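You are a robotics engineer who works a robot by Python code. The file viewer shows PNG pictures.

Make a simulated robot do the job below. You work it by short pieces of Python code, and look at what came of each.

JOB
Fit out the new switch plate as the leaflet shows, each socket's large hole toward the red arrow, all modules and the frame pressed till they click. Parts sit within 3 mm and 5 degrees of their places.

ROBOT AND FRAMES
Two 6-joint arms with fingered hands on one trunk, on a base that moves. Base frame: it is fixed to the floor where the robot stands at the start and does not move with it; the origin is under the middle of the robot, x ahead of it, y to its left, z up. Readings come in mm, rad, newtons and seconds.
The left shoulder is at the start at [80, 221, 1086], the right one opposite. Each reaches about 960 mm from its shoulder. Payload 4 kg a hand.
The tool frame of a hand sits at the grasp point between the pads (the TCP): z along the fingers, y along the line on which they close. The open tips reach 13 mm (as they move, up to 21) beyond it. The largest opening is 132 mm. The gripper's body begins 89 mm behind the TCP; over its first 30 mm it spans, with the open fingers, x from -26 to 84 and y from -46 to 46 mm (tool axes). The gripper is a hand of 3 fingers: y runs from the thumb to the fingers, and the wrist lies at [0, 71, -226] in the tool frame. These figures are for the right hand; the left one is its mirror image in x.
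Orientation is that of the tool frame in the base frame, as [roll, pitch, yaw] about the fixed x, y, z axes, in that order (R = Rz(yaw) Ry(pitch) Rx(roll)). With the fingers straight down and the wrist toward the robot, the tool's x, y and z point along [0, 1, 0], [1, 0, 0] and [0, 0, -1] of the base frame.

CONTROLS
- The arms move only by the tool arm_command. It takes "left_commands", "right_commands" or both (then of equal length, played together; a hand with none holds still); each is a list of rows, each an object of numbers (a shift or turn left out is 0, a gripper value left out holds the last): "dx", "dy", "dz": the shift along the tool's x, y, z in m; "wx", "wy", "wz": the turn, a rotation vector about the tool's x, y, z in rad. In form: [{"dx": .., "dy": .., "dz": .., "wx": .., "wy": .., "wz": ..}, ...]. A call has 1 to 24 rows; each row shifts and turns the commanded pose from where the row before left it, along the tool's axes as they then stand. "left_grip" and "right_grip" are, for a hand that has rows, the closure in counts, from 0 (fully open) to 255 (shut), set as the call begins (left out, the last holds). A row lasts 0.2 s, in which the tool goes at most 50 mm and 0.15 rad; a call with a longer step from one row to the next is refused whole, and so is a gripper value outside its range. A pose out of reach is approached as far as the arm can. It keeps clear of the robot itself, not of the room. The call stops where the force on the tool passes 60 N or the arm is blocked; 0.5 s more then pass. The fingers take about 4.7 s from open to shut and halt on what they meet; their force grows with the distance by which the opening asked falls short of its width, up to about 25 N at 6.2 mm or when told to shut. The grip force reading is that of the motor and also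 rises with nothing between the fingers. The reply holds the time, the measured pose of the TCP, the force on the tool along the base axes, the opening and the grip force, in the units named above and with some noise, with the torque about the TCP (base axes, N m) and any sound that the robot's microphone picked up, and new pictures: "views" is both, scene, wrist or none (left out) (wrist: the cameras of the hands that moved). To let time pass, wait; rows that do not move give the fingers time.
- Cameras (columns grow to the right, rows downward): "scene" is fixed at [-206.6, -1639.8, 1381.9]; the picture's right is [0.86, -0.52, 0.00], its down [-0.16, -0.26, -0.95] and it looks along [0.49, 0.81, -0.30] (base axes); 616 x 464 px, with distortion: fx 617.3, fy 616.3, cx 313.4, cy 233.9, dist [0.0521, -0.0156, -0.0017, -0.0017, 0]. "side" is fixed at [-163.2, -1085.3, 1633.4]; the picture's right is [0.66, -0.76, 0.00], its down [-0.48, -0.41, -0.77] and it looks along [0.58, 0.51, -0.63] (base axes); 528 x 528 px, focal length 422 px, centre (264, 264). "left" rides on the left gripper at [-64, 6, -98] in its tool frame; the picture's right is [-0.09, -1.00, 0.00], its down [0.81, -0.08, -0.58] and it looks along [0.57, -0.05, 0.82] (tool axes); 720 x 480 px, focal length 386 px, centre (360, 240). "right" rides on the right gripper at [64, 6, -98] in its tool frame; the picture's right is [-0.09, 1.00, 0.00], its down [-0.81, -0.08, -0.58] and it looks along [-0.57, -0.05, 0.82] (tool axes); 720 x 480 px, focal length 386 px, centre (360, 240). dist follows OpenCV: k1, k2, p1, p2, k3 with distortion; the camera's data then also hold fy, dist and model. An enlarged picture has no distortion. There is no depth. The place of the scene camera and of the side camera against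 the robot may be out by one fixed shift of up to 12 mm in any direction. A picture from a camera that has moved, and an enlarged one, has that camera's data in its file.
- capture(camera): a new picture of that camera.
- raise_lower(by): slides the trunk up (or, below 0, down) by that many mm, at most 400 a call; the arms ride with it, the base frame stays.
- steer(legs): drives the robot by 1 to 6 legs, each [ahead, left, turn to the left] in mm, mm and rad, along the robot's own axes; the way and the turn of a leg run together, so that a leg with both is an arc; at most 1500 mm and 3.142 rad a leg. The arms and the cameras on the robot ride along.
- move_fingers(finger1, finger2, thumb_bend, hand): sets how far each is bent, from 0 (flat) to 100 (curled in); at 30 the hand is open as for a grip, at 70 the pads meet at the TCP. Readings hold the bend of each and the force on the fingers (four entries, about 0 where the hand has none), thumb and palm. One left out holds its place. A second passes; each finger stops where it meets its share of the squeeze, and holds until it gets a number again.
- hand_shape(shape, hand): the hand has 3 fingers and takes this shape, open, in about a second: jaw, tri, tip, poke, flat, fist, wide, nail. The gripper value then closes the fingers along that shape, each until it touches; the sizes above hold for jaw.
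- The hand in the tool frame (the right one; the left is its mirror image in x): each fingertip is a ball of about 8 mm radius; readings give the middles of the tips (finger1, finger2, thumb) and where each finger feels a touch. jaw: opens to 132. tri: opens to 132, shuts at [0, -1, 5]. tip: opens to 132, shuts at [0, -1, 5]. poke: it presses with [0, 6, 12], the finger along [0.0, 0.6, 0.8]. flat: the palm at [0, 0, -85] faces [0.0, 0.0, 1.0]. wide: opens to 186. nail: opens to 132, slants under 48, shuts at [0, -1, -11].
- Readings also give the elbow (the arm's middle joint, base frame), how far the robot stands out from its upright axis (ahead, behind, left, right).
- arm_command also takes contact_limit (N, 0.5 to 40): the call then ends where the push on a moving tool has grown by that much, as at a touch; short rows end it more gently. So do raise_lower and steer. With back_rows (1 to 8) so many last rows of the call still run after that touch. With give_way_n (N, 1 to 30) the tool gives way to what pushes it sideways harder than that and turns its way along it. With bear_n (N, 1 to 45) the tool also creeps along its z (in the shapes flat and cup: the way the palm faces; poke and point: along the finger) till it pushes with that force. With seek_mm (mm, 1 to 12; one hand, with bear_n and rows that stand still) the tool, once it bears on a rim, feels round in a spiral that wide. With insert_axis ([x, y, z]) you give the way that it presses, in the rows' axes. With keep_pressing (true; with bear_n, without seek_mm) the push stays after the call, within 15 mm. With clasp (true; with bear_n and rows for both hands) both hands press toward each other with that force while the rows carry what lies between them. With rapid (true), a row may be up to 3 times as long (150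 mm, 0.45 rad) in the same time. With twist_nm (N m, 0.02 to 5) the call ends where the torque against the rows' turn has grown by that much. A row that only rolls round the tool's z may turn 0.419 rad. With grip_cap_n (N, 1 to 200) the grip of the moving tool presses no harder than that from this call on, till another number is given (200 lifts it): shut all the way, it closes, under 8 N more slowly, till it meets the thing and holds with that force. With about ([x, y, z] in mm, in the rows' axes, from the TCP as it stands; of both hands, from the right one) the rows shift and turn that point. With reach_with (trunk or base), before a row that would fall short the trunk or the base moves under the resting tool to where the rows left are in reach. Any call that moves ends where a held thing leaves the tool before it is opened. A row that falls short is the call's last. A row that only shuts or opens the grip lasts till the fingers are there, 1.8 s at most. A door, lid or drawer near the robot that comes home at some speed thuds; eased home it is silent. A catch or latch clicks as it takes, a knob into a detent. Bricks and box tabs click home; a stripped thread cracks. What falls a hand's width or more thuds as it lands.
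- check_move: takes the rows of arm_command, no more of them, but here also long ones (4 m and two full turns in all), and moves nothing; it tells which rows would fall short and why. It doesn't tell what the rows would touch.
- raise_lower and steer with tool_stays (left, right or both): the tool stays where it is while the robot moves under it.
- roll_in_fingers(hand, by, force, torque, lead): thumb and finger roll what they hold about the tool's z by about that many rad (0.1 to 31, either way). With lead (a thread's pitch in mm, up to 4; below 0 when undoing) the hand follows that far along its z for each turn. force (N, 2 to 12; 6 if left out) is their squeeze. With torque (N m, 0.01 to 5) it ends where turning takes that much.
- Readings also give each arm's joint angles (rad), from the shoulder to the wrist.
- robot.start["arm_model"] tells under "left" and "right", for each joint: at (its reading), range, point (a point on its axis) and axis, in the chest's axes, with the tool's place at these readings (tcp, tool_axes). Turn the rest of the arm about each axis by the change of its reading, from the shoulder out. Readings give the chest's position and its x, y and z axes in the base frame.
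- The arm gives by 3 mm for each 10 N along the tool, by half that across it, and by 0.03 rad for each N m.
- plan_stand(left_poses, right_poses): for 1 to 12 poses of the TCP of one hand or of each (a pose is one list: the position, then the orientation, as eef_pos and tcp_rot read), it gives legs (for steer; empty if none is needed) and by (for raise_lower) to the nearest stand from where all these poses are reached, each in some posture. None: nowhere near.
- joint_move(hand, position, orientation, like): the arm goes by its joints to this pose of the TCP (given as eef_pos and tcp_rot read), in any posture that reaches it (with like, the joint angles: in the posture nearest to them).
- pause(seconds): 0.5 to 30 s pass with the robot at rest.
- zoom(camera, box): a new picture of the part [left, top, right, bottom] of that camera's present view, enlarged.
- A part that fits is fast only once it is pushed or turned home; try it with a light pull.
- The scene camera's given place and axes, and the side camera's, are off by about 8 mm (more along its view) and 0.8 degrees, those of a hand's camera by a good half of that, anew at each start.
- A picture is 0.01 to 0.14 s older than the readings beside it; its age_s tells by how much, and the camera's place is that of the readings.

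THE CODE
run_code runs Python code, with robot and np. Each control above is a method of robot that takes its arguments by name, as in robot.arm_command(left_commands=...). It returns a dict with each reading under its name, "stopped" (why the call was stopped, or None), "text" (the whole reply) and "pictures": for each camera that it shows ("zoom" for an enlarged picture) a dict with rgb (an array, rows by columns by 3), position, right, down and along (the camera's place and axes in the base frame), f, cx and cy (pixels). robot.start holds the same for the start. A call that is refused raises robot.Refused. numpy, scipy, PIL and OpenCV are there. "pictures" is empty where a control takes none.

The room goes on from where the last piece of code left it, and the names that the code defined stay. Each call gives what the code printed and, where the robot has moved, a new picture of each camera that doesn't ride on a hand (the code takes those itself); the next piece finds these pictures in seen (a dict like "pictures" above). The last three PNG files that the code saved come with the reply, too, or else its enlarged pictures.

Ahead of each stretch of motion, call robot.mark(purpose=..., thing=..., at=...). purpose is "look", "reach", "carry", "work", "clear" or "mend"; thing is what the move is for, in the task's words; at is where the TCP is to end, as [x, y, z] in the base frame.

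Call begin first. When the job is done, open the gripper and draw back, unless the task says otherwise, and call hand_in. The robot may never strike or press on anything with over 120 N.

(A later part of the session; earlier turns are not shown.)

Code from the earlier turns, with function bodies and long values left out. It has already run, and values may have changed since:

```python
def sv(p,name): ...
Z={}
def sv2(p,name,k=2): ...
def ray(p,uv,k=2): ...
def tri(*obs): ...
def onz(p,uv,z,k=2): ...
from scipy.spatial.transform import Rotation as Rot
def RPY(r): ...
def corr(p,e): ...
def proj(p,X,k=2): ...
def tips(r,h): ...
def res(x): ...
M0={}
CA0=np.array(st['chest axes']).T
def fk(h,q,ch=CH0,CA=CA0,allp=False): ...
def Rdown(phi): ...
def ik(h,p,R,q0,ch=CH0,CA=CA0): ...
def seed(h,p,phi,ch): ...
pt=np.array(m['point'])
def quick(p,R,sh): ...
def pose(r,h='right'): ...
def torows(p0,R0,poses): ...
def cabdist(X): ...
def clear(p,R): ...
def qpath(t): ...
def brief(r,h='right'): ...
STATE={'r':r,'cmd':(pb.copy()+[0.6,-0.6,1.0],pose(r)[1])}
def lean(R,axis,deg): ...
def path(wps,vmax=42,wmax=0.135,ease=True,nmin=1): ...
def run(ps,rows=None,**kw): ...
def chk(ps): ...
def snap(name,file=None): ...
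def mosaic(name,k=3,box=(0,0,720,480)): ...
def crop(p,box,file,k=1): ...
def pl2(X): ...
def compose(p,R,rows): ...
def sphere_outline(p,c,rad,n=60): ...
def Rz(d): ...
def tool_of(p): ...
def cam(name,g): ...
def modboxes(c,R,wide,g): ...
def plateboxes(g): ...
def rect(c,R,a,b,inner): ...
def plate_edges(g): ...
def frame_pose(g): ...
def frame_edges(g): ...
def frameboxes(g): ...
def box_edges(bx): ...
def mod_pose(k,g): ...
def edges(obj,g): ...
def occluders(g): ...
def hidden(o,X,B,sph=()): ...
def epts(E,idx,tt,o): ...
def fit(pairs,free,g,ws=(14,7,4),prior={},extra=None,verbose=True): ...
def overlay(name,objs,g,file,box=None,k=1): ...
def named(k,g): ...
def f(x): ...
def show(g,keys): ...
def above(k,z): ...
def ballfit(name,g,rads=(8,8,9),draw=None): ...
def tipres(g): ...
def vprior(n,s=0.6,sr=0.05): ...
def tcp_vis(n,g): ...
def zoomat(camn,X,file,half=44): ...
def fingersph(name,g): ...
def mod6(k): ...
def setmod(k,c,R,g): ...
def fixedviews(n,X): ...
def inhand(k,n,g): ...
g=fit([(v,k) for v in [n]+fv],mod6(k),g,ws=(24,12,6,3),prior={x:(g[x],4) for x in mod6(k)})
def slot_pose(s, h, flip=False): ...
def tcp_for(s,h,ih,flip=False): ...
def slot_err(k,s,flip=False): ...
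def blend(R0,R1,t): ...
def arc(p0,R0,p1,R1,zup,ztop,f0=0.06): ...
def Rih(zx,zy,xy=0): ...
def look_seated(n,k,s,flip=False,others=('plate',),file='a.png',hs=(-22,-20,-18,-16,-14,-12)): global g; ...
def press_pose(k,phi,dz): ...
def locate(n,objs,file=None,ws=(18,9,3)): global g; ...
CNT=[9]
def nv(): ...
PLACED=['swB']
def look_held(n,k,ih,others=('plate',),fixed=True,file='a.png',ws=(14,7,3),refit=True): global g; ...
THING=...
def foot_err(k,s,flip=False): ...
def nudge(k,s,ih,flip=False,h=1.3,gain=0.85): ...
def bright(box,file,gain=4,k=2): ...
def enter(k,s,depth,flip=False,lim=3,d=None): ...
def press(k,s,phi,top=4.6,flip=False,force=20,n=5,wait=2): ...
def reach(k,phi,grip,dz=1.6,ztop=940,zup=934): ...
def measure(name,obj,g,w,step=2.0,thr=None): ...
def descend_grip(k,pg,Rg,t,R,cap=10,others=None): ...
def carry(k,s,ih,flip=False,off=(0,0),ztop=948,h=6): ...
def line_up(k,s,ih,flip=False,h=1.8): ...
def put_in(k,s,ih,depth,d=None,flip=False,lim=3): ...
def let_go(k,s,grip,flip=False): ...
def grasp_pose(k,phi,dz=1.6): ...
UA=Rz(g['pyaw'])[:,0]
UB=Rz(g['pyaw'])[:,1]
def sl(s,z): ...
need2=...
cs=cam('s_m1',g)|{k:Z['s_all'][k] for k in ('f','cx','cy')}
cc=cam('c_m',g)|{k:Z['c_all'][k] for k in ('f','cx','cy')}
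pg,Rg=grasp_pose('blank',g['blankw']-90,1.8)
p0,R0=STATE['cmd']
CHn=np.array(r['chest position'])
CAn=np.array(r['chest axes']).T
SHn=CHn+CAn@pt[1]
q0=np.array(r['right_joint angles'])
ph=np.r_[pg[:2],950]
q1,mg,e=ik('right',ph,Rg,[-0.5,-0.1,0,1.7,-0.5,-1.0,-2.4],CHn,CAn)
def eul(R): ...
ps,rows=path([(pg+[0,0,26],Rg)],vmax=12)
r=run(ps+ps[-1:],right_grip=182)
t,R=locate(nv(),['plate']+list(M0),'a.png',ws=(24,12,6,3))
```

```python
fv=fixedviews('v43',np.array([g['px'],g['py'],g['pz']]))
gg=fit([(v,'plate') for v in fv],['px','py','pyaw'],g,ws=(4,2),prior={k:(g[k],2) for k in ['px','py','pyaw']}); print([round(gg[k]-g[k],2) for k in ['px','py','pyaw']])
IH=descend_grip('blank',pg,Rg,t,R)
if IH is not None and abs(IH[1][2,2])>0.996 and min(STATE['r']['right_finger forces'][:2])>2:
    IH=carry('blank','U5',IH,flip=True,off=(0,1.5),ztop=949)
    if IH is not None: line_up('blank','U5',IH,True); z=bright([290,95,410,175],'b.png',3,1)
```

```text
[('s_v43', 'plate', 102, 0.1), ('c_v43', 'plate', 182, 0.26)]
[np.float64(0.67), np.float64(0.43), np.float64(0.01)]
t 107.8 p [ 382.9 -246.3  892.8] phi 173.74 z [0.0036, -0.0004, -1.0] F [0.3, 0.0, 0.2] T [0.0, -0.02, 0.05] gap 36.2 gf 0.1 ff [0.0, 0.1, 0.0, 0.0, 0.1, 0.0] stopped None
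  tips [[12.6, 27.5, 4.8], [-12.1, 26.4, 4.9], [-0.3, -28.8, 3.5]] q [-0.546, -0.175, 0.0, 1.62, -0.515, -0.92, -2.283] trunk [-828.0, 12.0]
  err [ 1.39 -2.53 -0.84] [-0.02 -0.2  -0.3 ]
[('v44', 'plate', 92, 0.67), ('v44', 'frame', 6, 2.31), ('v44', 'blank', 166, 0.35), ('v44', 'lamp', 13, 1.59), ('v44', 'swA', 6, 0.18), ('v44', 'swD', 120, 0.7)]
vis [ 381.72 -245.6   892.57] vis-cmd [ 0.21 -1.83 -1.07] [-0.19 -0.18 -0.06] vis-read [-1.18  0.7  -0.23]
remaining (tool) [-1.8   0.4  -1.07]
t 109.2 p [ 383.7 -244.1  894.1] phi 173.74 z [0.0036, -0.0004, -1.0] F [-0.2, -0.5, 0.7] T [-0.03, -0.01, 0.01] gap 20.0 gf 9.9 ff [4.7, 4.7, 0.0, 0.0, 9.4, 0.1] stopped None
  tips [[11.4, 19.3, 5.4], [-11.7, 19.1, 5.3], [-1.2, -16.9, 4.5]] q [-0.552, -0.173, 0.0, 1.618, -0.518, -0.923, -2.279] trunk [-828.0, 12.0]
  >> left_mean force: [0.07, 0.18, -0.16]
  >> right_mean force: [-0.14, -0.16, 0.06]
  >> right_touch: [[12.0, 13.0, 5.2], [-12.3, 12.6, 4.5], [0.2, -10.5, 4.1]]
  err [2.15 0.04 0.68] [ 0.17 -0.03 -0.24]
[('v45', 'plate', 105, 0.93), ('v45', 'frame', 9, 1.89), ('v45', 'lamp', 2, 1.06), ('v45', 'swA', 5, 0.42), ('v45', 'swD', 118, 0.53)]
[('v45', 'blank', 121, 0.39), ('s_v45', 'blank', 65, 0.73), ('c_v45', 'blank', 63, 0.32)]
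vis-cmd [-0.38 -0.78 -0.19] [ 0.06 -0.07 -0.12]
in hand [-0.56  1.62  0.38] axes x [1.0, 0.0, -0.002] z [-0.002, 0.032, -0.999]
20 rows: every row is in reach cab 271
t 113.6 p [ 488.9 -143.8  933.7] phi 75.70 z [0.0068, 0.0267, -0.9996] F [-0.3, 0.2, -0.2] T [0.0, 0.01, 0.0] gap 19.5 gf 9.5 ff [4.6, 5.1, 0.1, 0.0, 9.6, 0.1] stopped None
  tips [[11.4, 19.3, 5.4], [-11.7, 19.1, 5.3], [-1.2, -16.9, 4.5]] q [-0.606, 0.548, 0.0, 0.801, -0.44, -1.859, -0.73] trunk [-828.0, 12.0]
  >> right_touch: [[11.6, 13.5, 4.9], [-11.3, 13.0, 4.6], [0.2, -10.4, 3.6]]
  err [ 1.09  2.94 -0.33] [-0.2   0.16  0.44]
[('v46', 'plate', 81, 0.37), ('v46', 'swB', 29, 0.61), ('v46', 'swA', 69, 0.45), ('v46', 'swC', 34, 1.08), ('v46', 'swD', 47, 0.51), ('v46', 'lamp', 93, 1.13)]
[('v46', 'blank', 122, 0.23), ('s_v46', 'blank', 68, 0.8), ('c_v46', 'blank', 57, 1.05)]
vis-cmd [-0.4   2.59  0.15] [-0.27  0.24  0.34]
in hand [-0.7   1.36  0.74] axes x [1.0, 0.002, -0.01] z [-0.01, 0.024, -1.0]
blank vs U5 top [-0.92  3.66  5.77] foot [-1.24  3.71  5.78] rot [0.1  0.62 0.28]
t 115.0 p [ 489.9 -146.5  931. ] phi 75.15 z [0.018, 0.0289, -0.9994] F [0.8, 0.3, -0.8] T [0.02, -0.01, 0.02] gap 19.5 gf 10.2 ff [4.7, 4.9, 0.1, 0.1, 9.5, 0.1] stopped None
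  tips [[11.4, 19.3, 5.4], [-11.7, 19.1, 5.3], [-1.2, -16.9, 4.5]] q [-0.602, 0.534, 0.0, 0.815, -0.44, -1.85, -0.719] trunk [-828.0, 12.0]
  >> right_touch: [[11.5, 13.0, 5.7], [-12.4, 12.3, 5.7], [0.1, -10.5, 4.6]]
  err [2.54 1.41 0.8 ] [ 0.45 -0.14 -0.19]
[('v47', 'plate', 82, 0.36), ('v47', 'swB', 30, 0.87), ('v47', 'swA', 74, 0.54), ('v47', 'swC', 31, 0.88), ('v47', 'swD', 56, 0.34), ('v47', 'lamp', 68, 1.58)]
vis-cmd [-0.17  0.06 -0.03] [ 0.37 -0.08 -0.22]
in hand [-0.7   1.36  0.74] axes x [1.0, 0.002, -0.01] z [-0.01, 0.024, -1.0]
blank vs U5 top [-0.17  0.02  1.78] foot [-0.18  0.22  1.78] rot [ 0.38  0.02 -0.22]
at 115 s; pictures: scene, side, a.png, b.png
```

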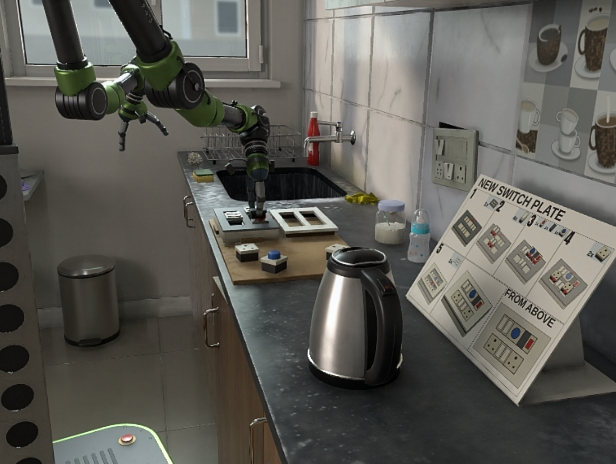

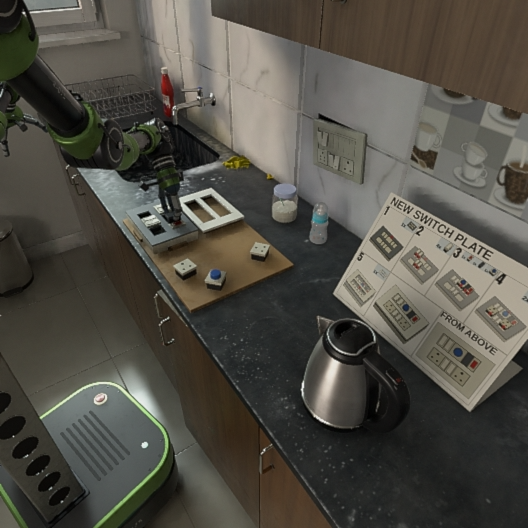

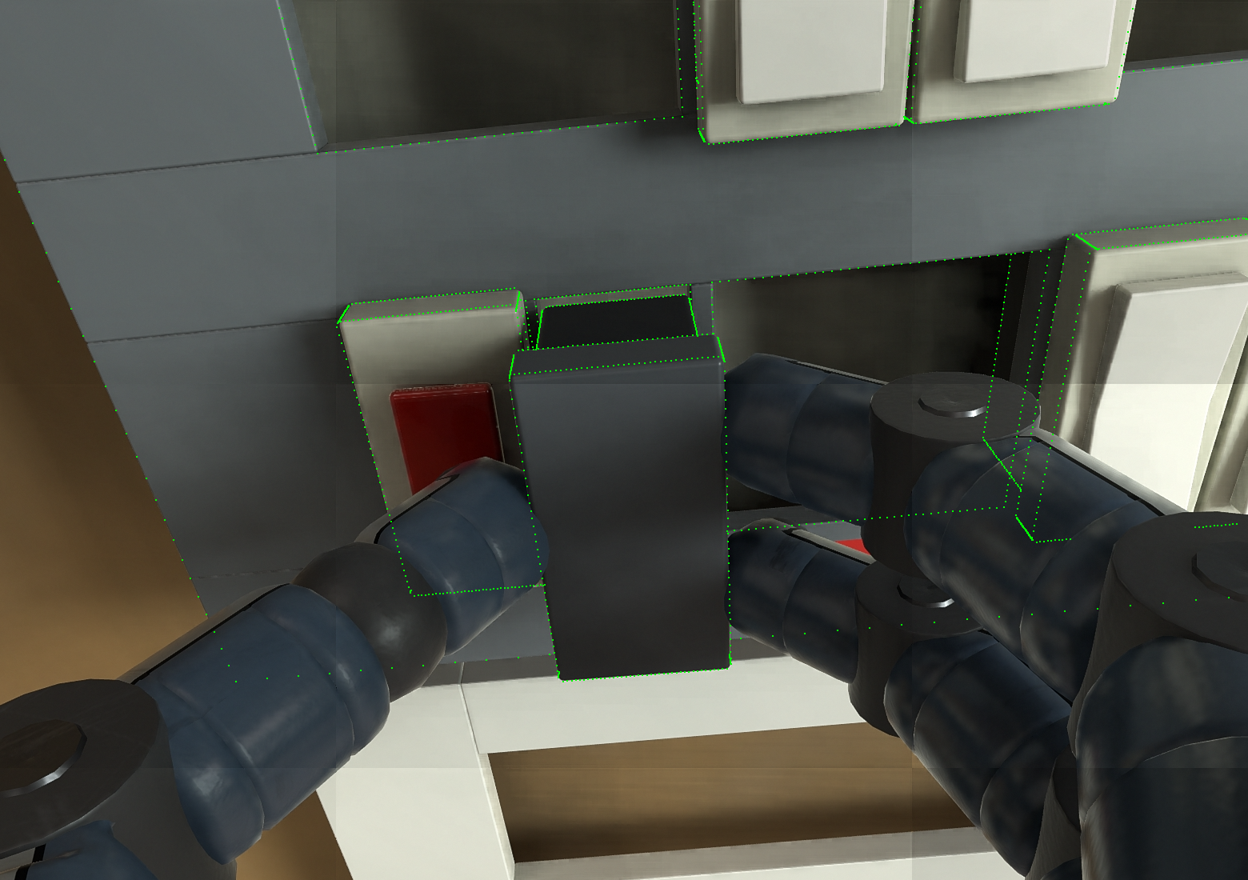

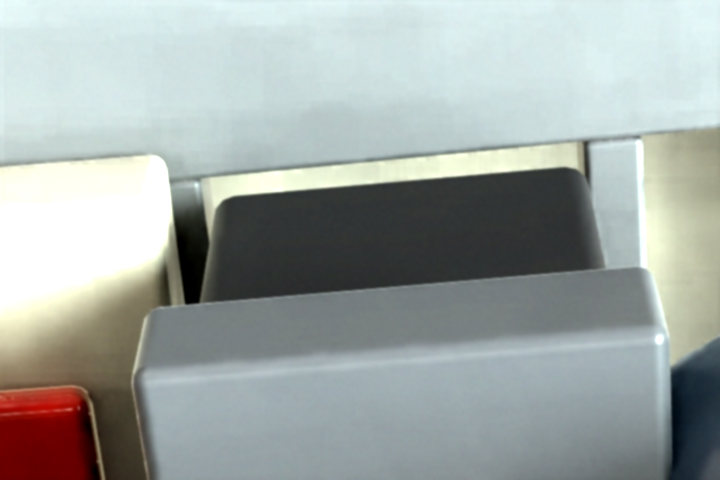

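```python
def shift_plate(dx,dy,also=()):
    g['px']+=dx; g['py']+=dy
    for k in list(PLACED)+list(also): g[k+'x']+=dx; g[k+'y']+=dy
shift_plate(0.67,0.43,['blank']); STATE['cmd']=(STATE['cmd'][0]+[0.67,0.43,0],STATE['cmd'][1])
for k in PLACED: g[k+'z']+=0.25
e=put_in('blank','U5',IH,5.3,d=(0.1,0.0),flip=True,lim=2.5)
if e[2]<-3:
    gap=let_go('blank','U5',195,True)
    if gap<2.3: print(press('blank','U5',g['pyaw']+90,top=0.5,flip=True))
z=zoomat('side',STATE['cmd'][0]-[0,0,15],'b.png')
```

```text
t 116.8 p [ 489.1 -149.   923.5] phi 75.15 z [0.018, 0.0289, -0.9994] F [0.7, 0.5, 0.4] T [-0.02, -0.01, -0.01] gap 19.5 gf 9.7 ff [4.7, 5.4, 0.0, 0.0, 9.8, 0.0] stopped stopped in row 5 (right hand): the force on the tool changed by as much as was asked; the commanded pose now lies on the row's line, as far along as the tool got
  tips [[11.4, 19.3, 5.4], [-11.7, 19.1, 5.3], [-1.2, -16.9, 4.5]] q [-0.602, 0.538, 0.0, 0.789, -0.438, -1.831, -0.71] trunk [-828.0, 12.0]
  >> right_touch: [[11.4, 13.0, 5.2], [-11.8, 13.1, 5.1], [-0.4, -11.1, 4.6]]
  >> stopped in row 5 (right hand): the force on the tool changed by as much as was asked; the commanded pose now lies on the row's line, as far along as the tool got
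  err [ 0.97 -1.49  0.38] [ 0.45 -0.14 -0.19]
[('v48', 'plate', 102, 0.32), ('v48', 'swB', 22, 0.49), ('v48', 'swA', 69, 0.53), ('v48', 'swC', 32, 0.94), ('v48', 'swD', 61, 0.41), ('v48', 'lamp', 59, 1.81)]
vis-cmd [-2.1   1.01  0.6 ] [-0.06  0.05  0.01]
in hand [-0.7   1.36  0.74] axes x [1.0, 0.002, -0.01] z [-0.01, 0.024, -1.0]
blank vs U5 top [-0.86 -0.75 -4.29] foot [-0.86 -0.54 -4.29] rot [ 0.4   0.01 -0.18]
t 118.0 p [ 489.  -149.3  923.7] phi 75.15 z [0.018, 0.0289, -0.9994] F [-0.4, 1.7, 0.7] T [-0.02, -0.01, 0.01] gap 30.5 gf 0.0 ff [0.0, 0.0, 0.1, 0.1, 0.7, 0.0] stopped None
  tips [[11.8, 22.2, 4.9], [-12.5, 23.8, 5.8], [-0.2, -23.2, 3.8]] q [-0.602, 0.538, 0.0, 0.789, -0.438, -1.831, -0.71] trunk [-828.0, 12.0]
  >> left_mean force: [-0.2, 0.27, -0.03]
  >> right_mean force: [0.2, 0.69, 0.71]
  >> right_touch: [-, -, [5.1, -25.2, 14.4]]
  err [-0.1 -0.3  0.2] [0. 0. 0.]
[('v49', 'plate', 104, 0.27), ('v49', 'swB', 22, 0.54), ('v49', 'swA', 66, 0.68), ('v49', 'swC', 32, 0.9), ('v49', 'swD', 61, 0.51), ('v49', 'lamp', 62, 1.36)]
[(167, np.float64(1.5)), (126, np.float64(3.0)), (126, np.float64(7.2)), (117, np.float64(9.9))]
blank vs U5 top [  0.23   0.09 -20.47] foot [ -0.02   0.18 -20.47] rot [0.18 0.47 0.91]
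gap under cap 1.46 vis-cmd [-2.22  0.67  0.7 ]
t 119.6 p [ 488.1 -146.2  924.1] phi 75.13 z [-0.0019, -0.0032, -1.0] F [0.0, 0.5, -0.9] T [0.02, -0.01, -0.01] gap 0.0 gf 4.8 ff [0.1, 0.0, 0.0, 0.0, 0.0, 0.0] stopped None
  tips [[12.5, 4.8, 5.6], [-11.9, 4.6, 5.0], [0.0, -4.0, 2.2]] q [-0.611, 0.585, 0.0, 0.702, -0.445, -1.829, -0.695] trunk [-828.0, 12.0]
  >> left_mean force: [0.18, 0.09, 0.0]
  >> right_mean force: [0.1, -0.02, 0.01]
  err [-1.08  0.58 -0.33] [-0.18  0.11 -0.12]
t 120.7 p [ 488.2 -146.   919.4] phi 75.13 z [0.0, -0.0037, -1.0] F [-3.3, -1.8, 18.1] T [-0.02, 0.01, 0.02] gap 0.0 gf 9.7 ff [0.0, 10.0, 0.0, 0.0, 17.8, 0.0] stopped None
  tips [[11.6, 3.7, 3.9], [-11.2, 3.4, 3.2], [0.2, -2.7, 2.4]] q [-0.611, 0.613, 0.0, 0.632, -0.442, -1.792, -0.677] trunk [-828.0, 12.0]
  >> left_mean force: [-0.02, -0.2, 0.08]
  >> right_mean force: [-1.24, -1.03, 10.82]
  >> right_touch: [-, [-9.0, 0.4, 10.3], [0.4, -2.2, 9.7]]
  >> heard: snap
  err [-0.98  0.78 -5.03] [-0.21 -0.   -0.12]
[('v50', 'plate', 92, 0.34), ('v50', 'swB', 19, 0.71), ('v50', 'swA', 76, 0.41), ('v50', 'swC', 32, 1.11), ('v50', 'swD', 49, 0.4), ('v50', 'lamp', 50, 1.3)]
[(96, np.float64(0.2)), (91, np.float64(0.6))]
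blank vs U5 top [  0.17  -0.04 -21.75] foot [  0.09   0.09 -21.75] rot [0.25 0.15 0.27]
gap under cap 0.18 vis-cmd [-1.59  1.24 -4.73]
True
at 121 s; pictures: scene, side, a.png, b.png
```

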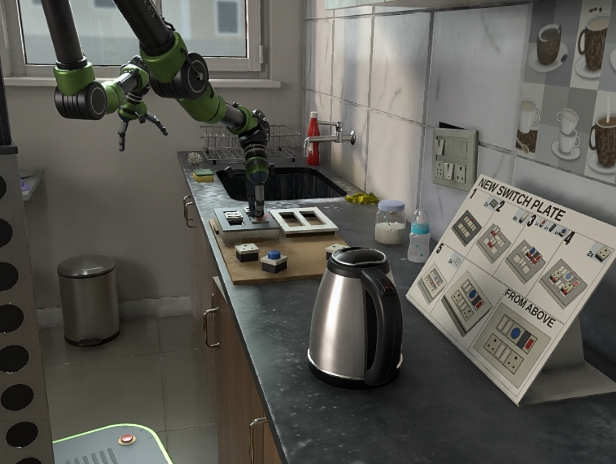

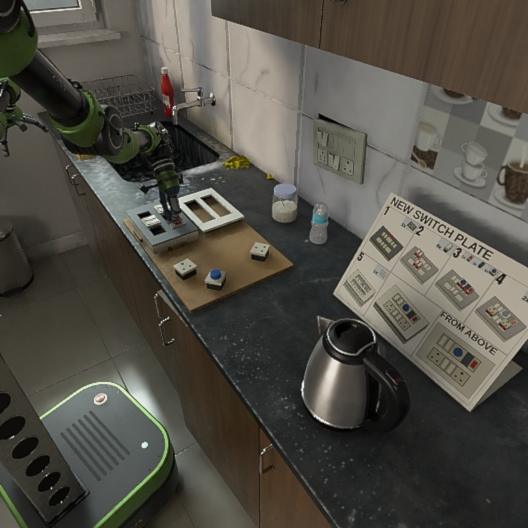

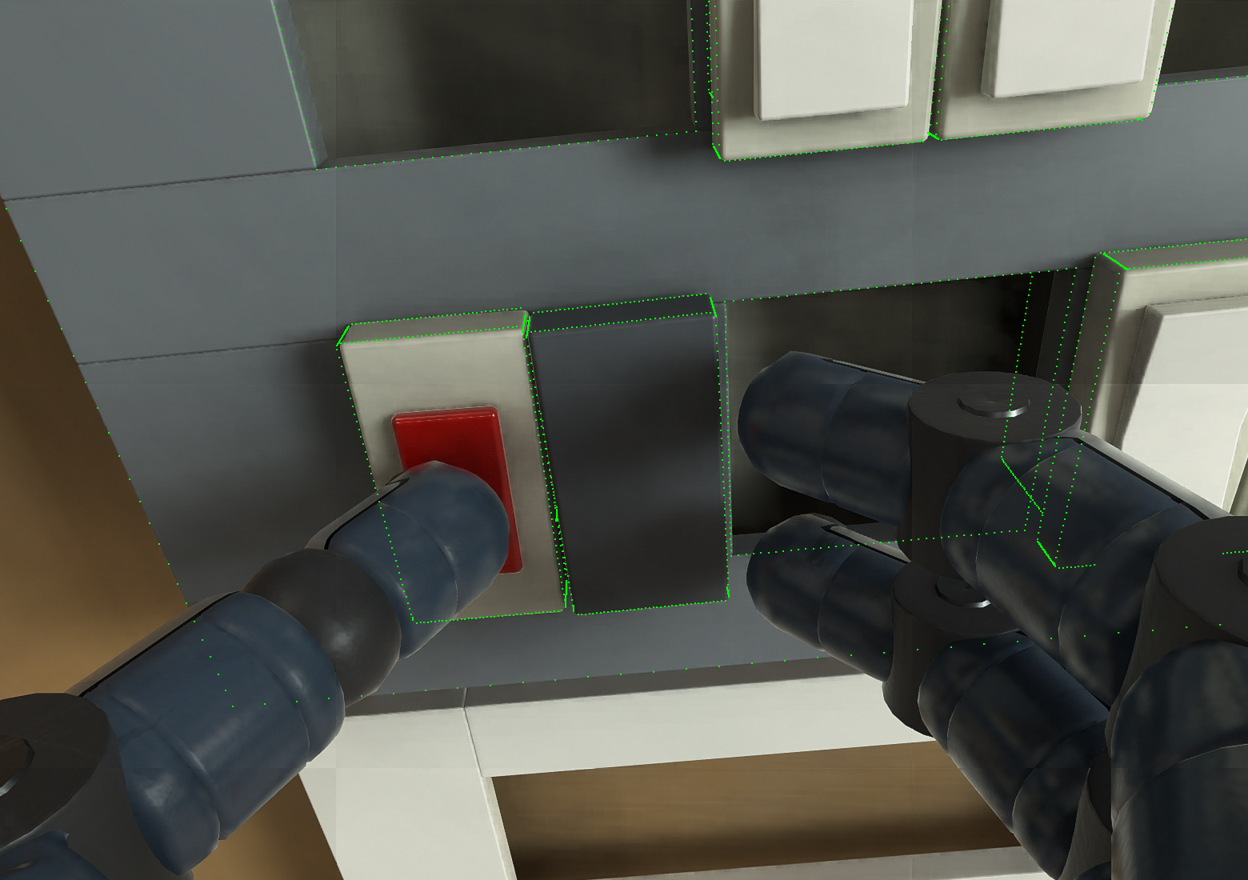

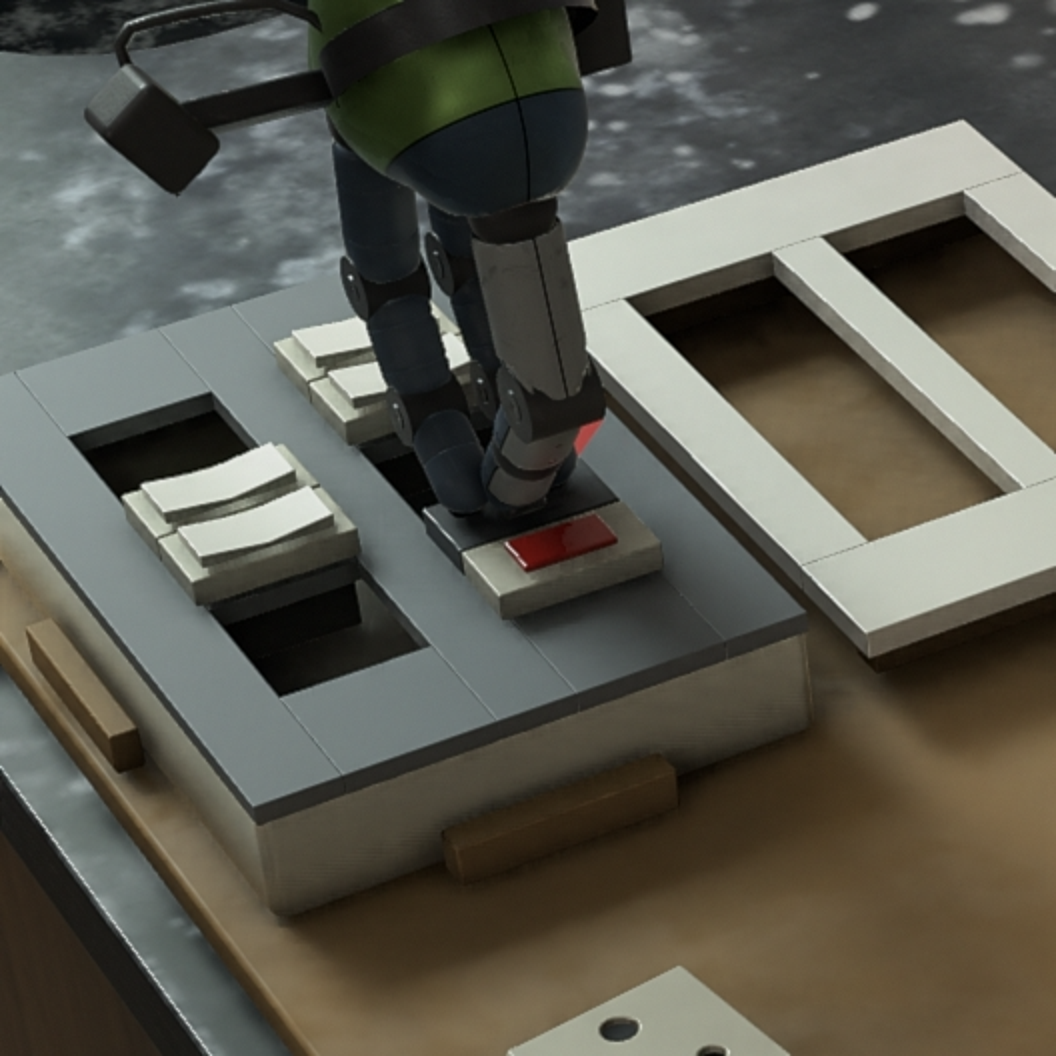

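```python
def reach(k,phi,grip,dz=1.6,ztop=940,zup=934,hov=26):
    pg,Rg=grasp_pose(k,phi,dz); p0,R0=STATE['cmd']
    robot.mark(purpose='reach',thing=THING[k],at=pg.round().tolist())
    ps,rows=path(arc(p0,R0,pg+[0,0,hov],Rg,zup,ztop),vmax=40); ps=ps+[ps[-1]]
    if not chk(ps): return None
    r=run(ps,right_grip=grip); t,R=locate(nv(),['plate']+list(M0),'a.png'); return pg,Rg,t,R
RE=reach('dim',g['dimw'],141,dz=1.6,hov=34)
IH=descend_grip('dim',*RE)
```

```text
11 rows: every row is in reach cab 278
t 123.7 p [ 398.5 -424.1  928.5] phi 117.42 z [0.0017, -0.0054, -1.0] F [0.6, 0.0, 1.1] T [-0.01, 0.02, -0.03] gap 59.5 gf 0.1 ff [0.0, 0.1, 0.0, 0.1, 0.0, 0.0] stopped None
  tips [[12.5, 38.4, 5.6], [-11.9, 35.7, 5.0], [-0.3, -38.9, 4.2]] q [-0.113, -0.161, 0.0, 1.712, -0.672, -1.319, -1.841] trunk [-828.0, 12.0]
  err [-1.88  0.37  1.06] [-0.31 -0.1   0.07]
[('v51', 'sockA', 91, 0.29), ('v51', 'dim', 197, 0.25), ('v51', 'sockB', 240, 0.13)]
vis [ 398.97 -425.6   928.64] vis-cmd [-1.41 -1.13  1.2 ] [-0.22 -0.16  0.04] vis-read [ 0.47 -1.5   0.14]
t 125.1 p [ 402.5 -423.7  891. ] phi 117.42 z [-0.0061, -0.0013, -1.0] F [0.5, -0.6, 0.6] T [-0.03, 0.0, 0.03] gap 59.5 gf 0.0 ff [0.0, 0.0, 0.0, 0.0, 0.0, 0.0] stopped None
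  tips [[12.5, 38.4, 5.6], [-11.9, 35.7, 5.0], [-0.3, -38.9, 4.2]] q [-0.112, -0.131, 0.0, 1.576, -0.686, -1.243, -1.778] trunk [-828.0, 12.0]
  err [ 2.12  0.77 -2.44] [-0.08  0.35  0.07]
[('v52', 'sockA', 47, 0.36), ('v52', 'dim', 197, 0.3), ('v52', 'sockB', 143, 0.07)]
vis [ 401.95 -424.71  892.1 ] vis-cmd [ 1.57 -0.24 -1.34] [-0.04  0.37  0.05] vis-read [-0.55 -1.01  1.1 ]
remaining (tool) [ 1.29  0.94 -1.34]
t 126.7 p [ 401.9 -423.   891.9] phi 117.42 z [-0.0061, -0.0013, -1.0] F [0.0, -1.3, 0.2] T [0.0, -0.02, 0.01] gap 42.0 gf 9.9 ff [4.4, 4.8, 0.0, 0.1, 9.2, 0.0] stopped None
  tips [[12.0, 28.8, 4.7], [-12.3, 28.8, 5.0], [-0.1, -28.6, 3.2]] q [-0.113, -0.133, 0.0, 1.58, -0.686, -1.244, -1.778] trunk [-828.0, 12.0]
  >> left_mean force: [-0.2, -0.28, -0.06]
  >> right_mean force: [-0.1, 0.1, 0.13]
  >> right_touch: [[12.6, 23.0, 5.3], [-11.0, 22.3, 5.5], [0.0, -22.5, 3.3]]
  err [ 1.21  1.52 -1.27] [-0.04 -0.02  0.02]
[('v53', 'sockA', 53, 0.1), ('v53', 'sockB', 134, 0.11)]
[('v53', 'dim', 154, 0.09), ('s_v53', 'dim', 76, 0.12), ('c_v53', 'dim', 75, 0.15)]
vis-cmd [ 0.25  0.35 -0.98] [-0.05 -0.04 -0.06]
in hand [0.49 0.44 0.21] axes x [-0.006, 1.0, 0.018] z [-0.001, 0.018, -1.0]
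at 127 s; pictures: scene, side, a.png
```

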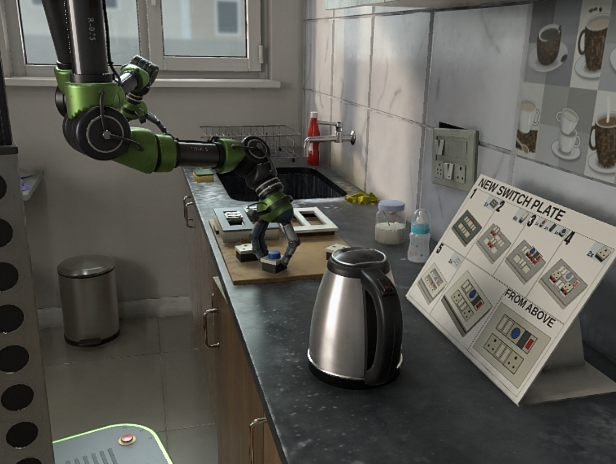

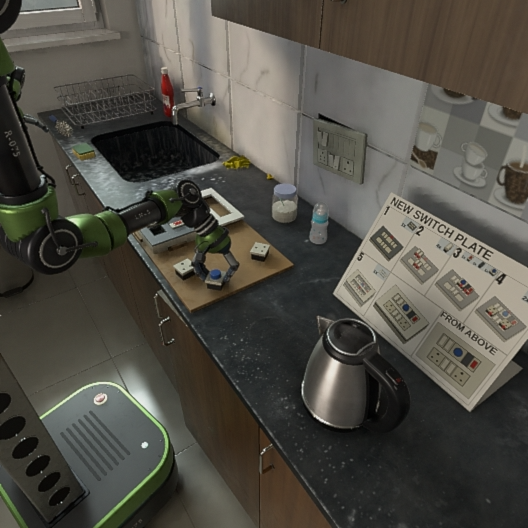

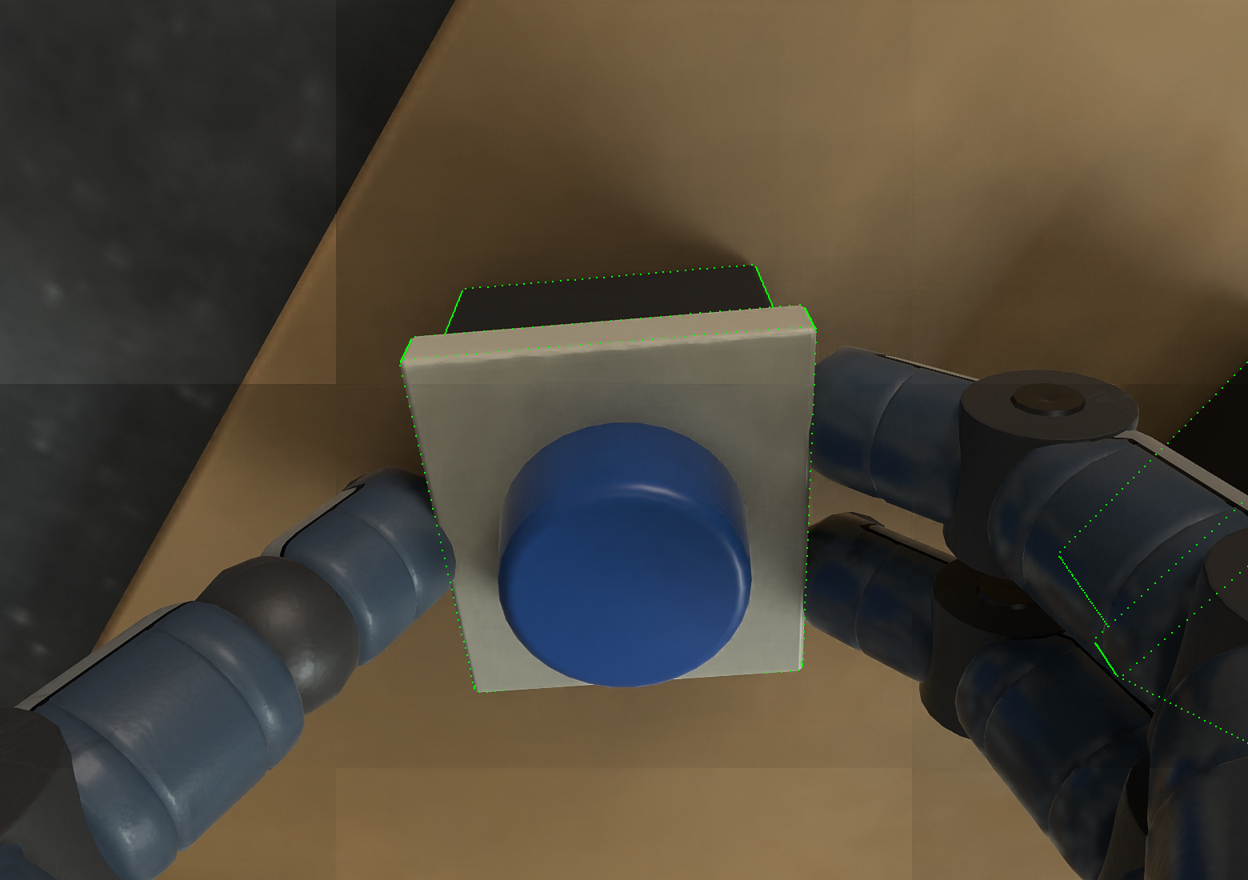

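```python
def replate():
    fv=fixedviews(f'v{CNT[0]}',np.array([g['px'],g['py'],g['pz']]))
    gg=fit([(v,'plate') for v in fv],['px','py','pyaw'],g,ws=(4,2),prior={k:(g[k],2) for k in ['px','py','pyaw']}); d=[round(float(gg[k]-g[k]),2) for k in ['px','py','pyaw']]; print('plate moved',d); shift_plate(*d[:2])
replate()
IH=carry('dim','U3',IH,flip=True,off=(0,-1),ztop=953,h=12)
if IH is not None: line_up('dim','U3',IH,True,h=2.2); z=bright([255,85,435,205],'b.png',3,2)
```

```text
[('s_v53', 'plate', 138, 0.23), ('c_v53', 'plate', 160, 0.24)]
plate moved [0.23, 0.15, 0.06]
15 rows: every row is in reach cab 299
t 130.1 p [ 497.2 -109.7  937.9] phi 165.38 z [-0.0129, 0.0085, -0.9999] F [0.5, -0.7, 0.2] T [-0.02, -0.02, -0.02] gap 42.0 gf 9.5 ff [4.3, 5.1, 0.1, 0.1, 9.4, 0.0] stopped None
  tips [[12.0, 28.8, 4.7], [-12.3, 28.8, 5.0], [-0.1, -28.6, 3.2]] q [-0.672, 0.304, 0.0, 1.196, -0.595, -1.117, -2.053] trunk [-828.0, 12.0]
  >> right_touch: [[11.8, 22.8, 5.3], [-11.1, 22.7, 4.9], [-0.3, -22.5, 2.8]]
  err [-1.78  1.45 -2.01] [ 0.19 -0.23 -0.2 ]
[('v54', 'plate', 108, 0.41), ('v54', 'swB', 29, 1.17), ('v54', 'swC', 6, 0.75), ('v54', 'swD', 136, 0.4), ('v54', 'lamp', 44, 1.04), ('v54', 'blank', 169, 0.61)]
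[('v54', 'dim', 150, 0.15), ('s_v54', 'dim', 70, 0.31), ('c_v54', 'dim', 80, 0.15)]
vis-cmd [-3.25  1.57 -0.77] [ 0.08 -0.28 -0.2 ]
in hand [0.48 0.36 0.26] axes x [-0.007, 1.0, 0.017] z [-0.002, 0.017, -1.0]
dim vs U3 top [-3.46 -0.29 11.18] foot [-3.35 -0.24 11.18] rot [ 0.1  -0.21 -0.27]
t 130.9 p [ 500.1 -109.5  930.9] phi 165.95 z [-0.0139, 0.0045, -0.9999] F [0.8, -1.0, -0.9] T [-0.01, -0.01, 0.0] gap 42.0 gf 9.9 ff [4.4, 5.1, 0.0, 0.1, 9.4, 0.1] stopped None
  tips [[12.0, 28.8, 4.7], [-12.3, 28.8, 5.0], [-0.1, -28.6, 3.2]] q [-0.668, 0.318, 0.0, 1.154, -0.599, -1.087, -2.047] trunk [-828.0, 12.0]
  >> right_touch: [[11.7, 23.3, 4.8], [-9.9, 23.5, 4.7], [0.4, -22.1, 3.0]]
  err [0.95 0.67 0.74] [-0.07 -0.12  0.31]
[('v55', 'plate', 104, 0.45), ('v55', 'swB', 43, 1.47), ('v55', 'swA', 2, 1.43), ('v55', 'swC', 8, 0.57), ('v55', 'swD', 141, 0.43), ('v55', 'lamp', 41, 1.09), ('v55', 'blank', 164, 0.77)]
vis-cmd [0.17 1.46 1.24] [ 0.05 -0.12  0.27]
in hand [0.48 0.36 0.26] axes x [-0.007, 1.0, 0.017] z [-0.002, 0.017, -1.0]
dim vs U3 top [-0.21  1.46  3.44] foot [-0.15  1.5   3.44] rot [ 0.08 -0.1   0.27]
at 131 s; pictures: scene, side, a.png, b.png
```

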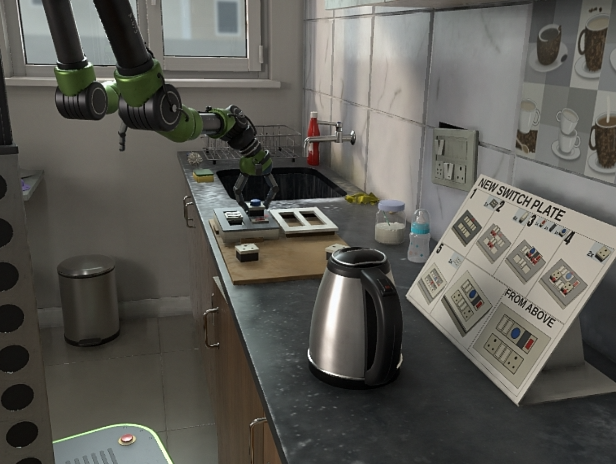

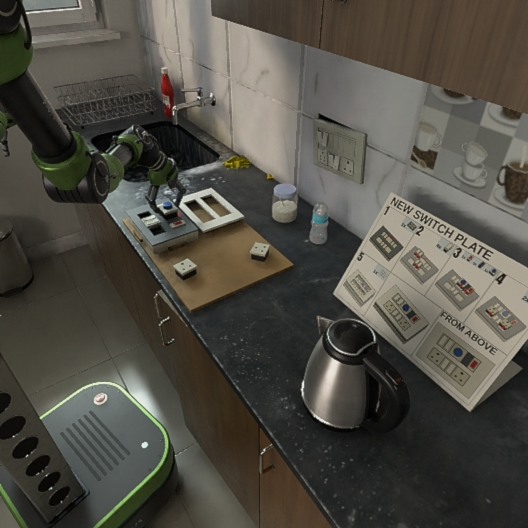

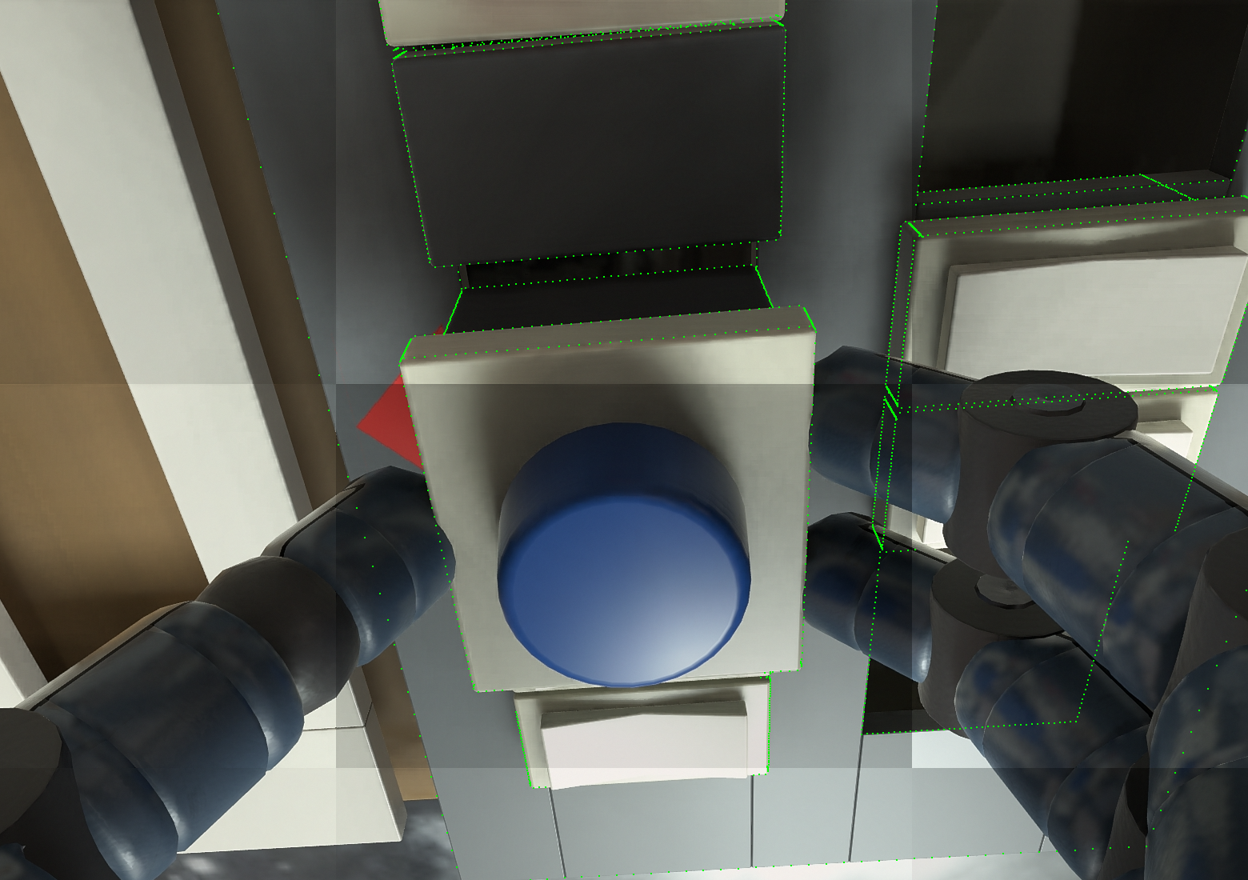

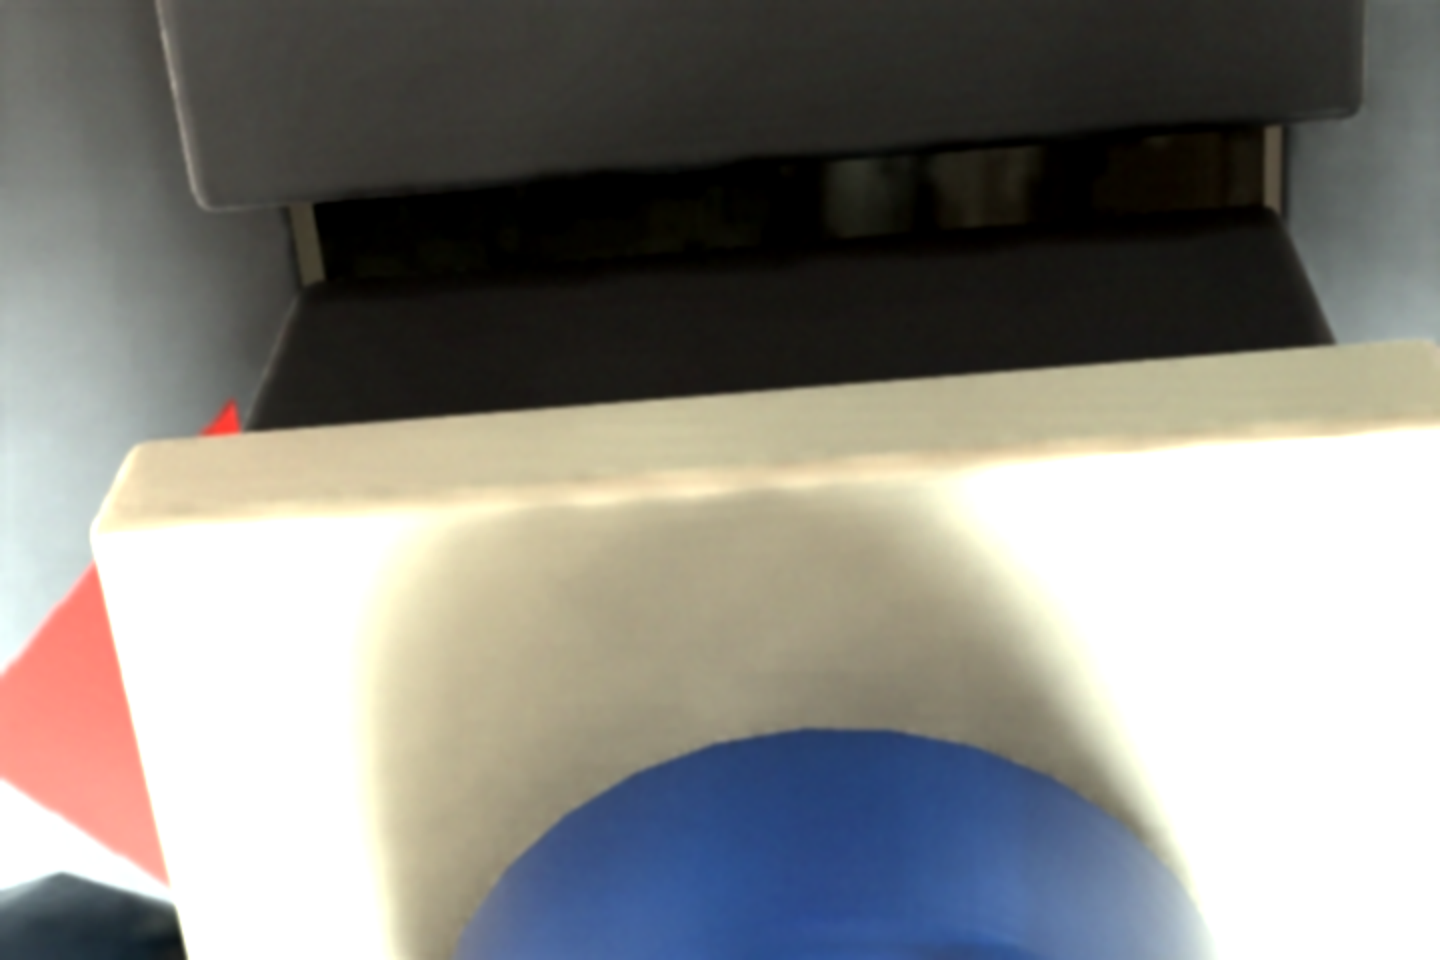

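```python
def nudge(k,s,ih,flip=False,h=1.3,gain=1.0):
    e=foot_err(k,s,flip); p0,R0=STATE['cmd']; d=Rz(g['pyaw'])@np.r_[-gain*e[:2],min(h-e[2],0)]
    r=run([(p0+d,R0)]*3); look_held(nv(),k,ih,['plate']+PLACED,refit=False); slot_err(k,s,flip)
nudge('dim','U3',IH,True,h=1.4)
if np.abs(foot_err('dim','U3',True)[:2]).max()<0.8:
    e=put_in('dim','U3',IH,9,flip=True,lim=3)
    if e[2]<-6:
        gap=let_go('dim','U3',154,True)
z=zoomat('scene',STATE['cmd'][0]-[0,0,15],'b.png')
```

```text
t 131.5 p [ 501.3 -110.3  929.1] phi 165.95 z [-0.0139, 0.0045, -0.9999] F [-0.8, -0.7, -0.9] T [0.02, 0.03, 0.01] gap 42.0 gf 9.6 ff [4.4, 5.1, 0.0, 0.1, 9.4, 0.0] stopped None
  tips [[12.0, 28.8, 4.7], [-12.3, 28.8, 5.0], [-0.1, -28.6, 3.2]] q [-0.667, 0.318, 0.0, 1.148, -0.599, -1.082, -2.046] trunk [-828.0, 12.0]
  >> left_mean force: [0.11, -0.07, 0.0]
  >> right_mean force: [0.39, -0.39, -0.43]
  >> right_touch: [[11.8, 23.4, 5.0], [-10.3, 22.9, 4.9], [0.0, -21.8, 2.4]]
  err [2.39 1.36 0.98] [-0.07 -0.12  0.31]
[('v56', 'plate', 108, 0.38), ('v56', 'swB', 45, 1.73), ('v56', 'swA', 5, 2.52), ('v56', 'swC', 5, 0.58), ('v56', 'swD', 134, 0.59), ('v56', 'lamp', 42, 1.38), ('v56', 'blank', 169, 0.68)]
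vis-cmd [0.57 1.78 1.4 ] [-0.   -0.16  0.26]
in hand [0.48 0.36 0.26] axes x [-0.007, 1.0, 0.017] z [-0.002, 0.017, -1.0]
dim vs U3 top [0.26 0.37 1.56] foot [0.34 0.39 1.56] rot [ 0.04 -0.16  0.26]
t 133.4 p [ 500.8 -112.3  919.6] phi 165.95 z [-0.0137, 0.0055, -0.9999] F [1.3, 2.1, -0.7] T [0.06, -0.03, -0.02] gap 42.0 gf 9.9 ff [4.5, 5.1, 0.0, 0.1, 9.8, 0.1] stopped None
  tips [[12.0, 28.8, 4.7], [-11.8, 27.5, 5.7], [-0.1, -28.6, 3.2]] q [-0.663, 0.319, 0.0, 1.117, -0.607, -1.056, -2.028] trunk [-828.0, 12.0]
  >> right_touch: [[12.0, 23.0, 5.3], [-11.9, 22.5, 5.0], [-0.1, -21.6, 3.0]]
  err [ 2.27 -0.38  2.04] [-0.01 -0.14  0.31]
[('v57', 'plate', 106, 0.37), ('v57', 'swB', 42, 0.95), ('v57', 'swA', 19, 0.89), ('v57', 'swD', 99, 0.58), ('v57', 'lamp', 41, 1.7), ('v57', 'blank', 130, 0.57)]
vis-cmd [0.43 0.64 2.45] [ 0.08 -0.16  0.2 ]
in hand [0.48 0.36 0.26] axes x [-0.007, 1.0, 0.017] z [-0.002, 0.017, -1.0]
dim vs U3 top [ 0.1  -1.11 -7.95] foot [ 0.17 -1.05 -7.95] rot [ 0.12 -0.13  0.2 ]
t 134.5 p [ 500.7 -113.3  919.5] phi 165.95 z [-0.0139, 0.0045, -0.9999] F [0.9, 1.4, 0.2] T [-0.01, -0.01, -0.01] gap 51.1 gf 0.1 ff [0.0, 0.0, 0.0, 0.1, 0.0, 0.0] stopped None
  tips [[12.3, 34.2, 4.9], [-12.0, 32.2, 4.3], [0.2, -33.8, 3.7]] q [-0.663, 0.319, 0.0, 1.117, -0.607, -1.054, -2.03] trunk [-828.0, 12.0]
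  >> left_mean force: [0.06, -0.23, 0.16]
  >> right_mean force: [0.35, 0.98, 0.02]
  err [ 2.17 -1.38  1.94] [-0.07 -0.12  0.31]
[('v58', 'plate', 118, 0.42), ('v58', 'swB', 45, 1.13), ('v58', 'swA', 37, 0.6), ('v58', 'swD', 97, 0.67), ('v58', 'lamp', 43, 1.74), ('v58', 'blank', 130, 1.43)]
[(146, np.float64(0.9)), (164, np.float64(1.0)), (96, np.float64(5.8)), (96, np.float64(9.4))]
dim vs U3 top [ -0.1    1.11 -20.98] foot [ -0.39   0.22 -20.96] rot [-1.72  0.53 -0.76]
gap under cap 0.96 vis-cmd [ 0.35 -0.28  1.96]
at 135 s; pictures: scene, side, a.png, b.png
```

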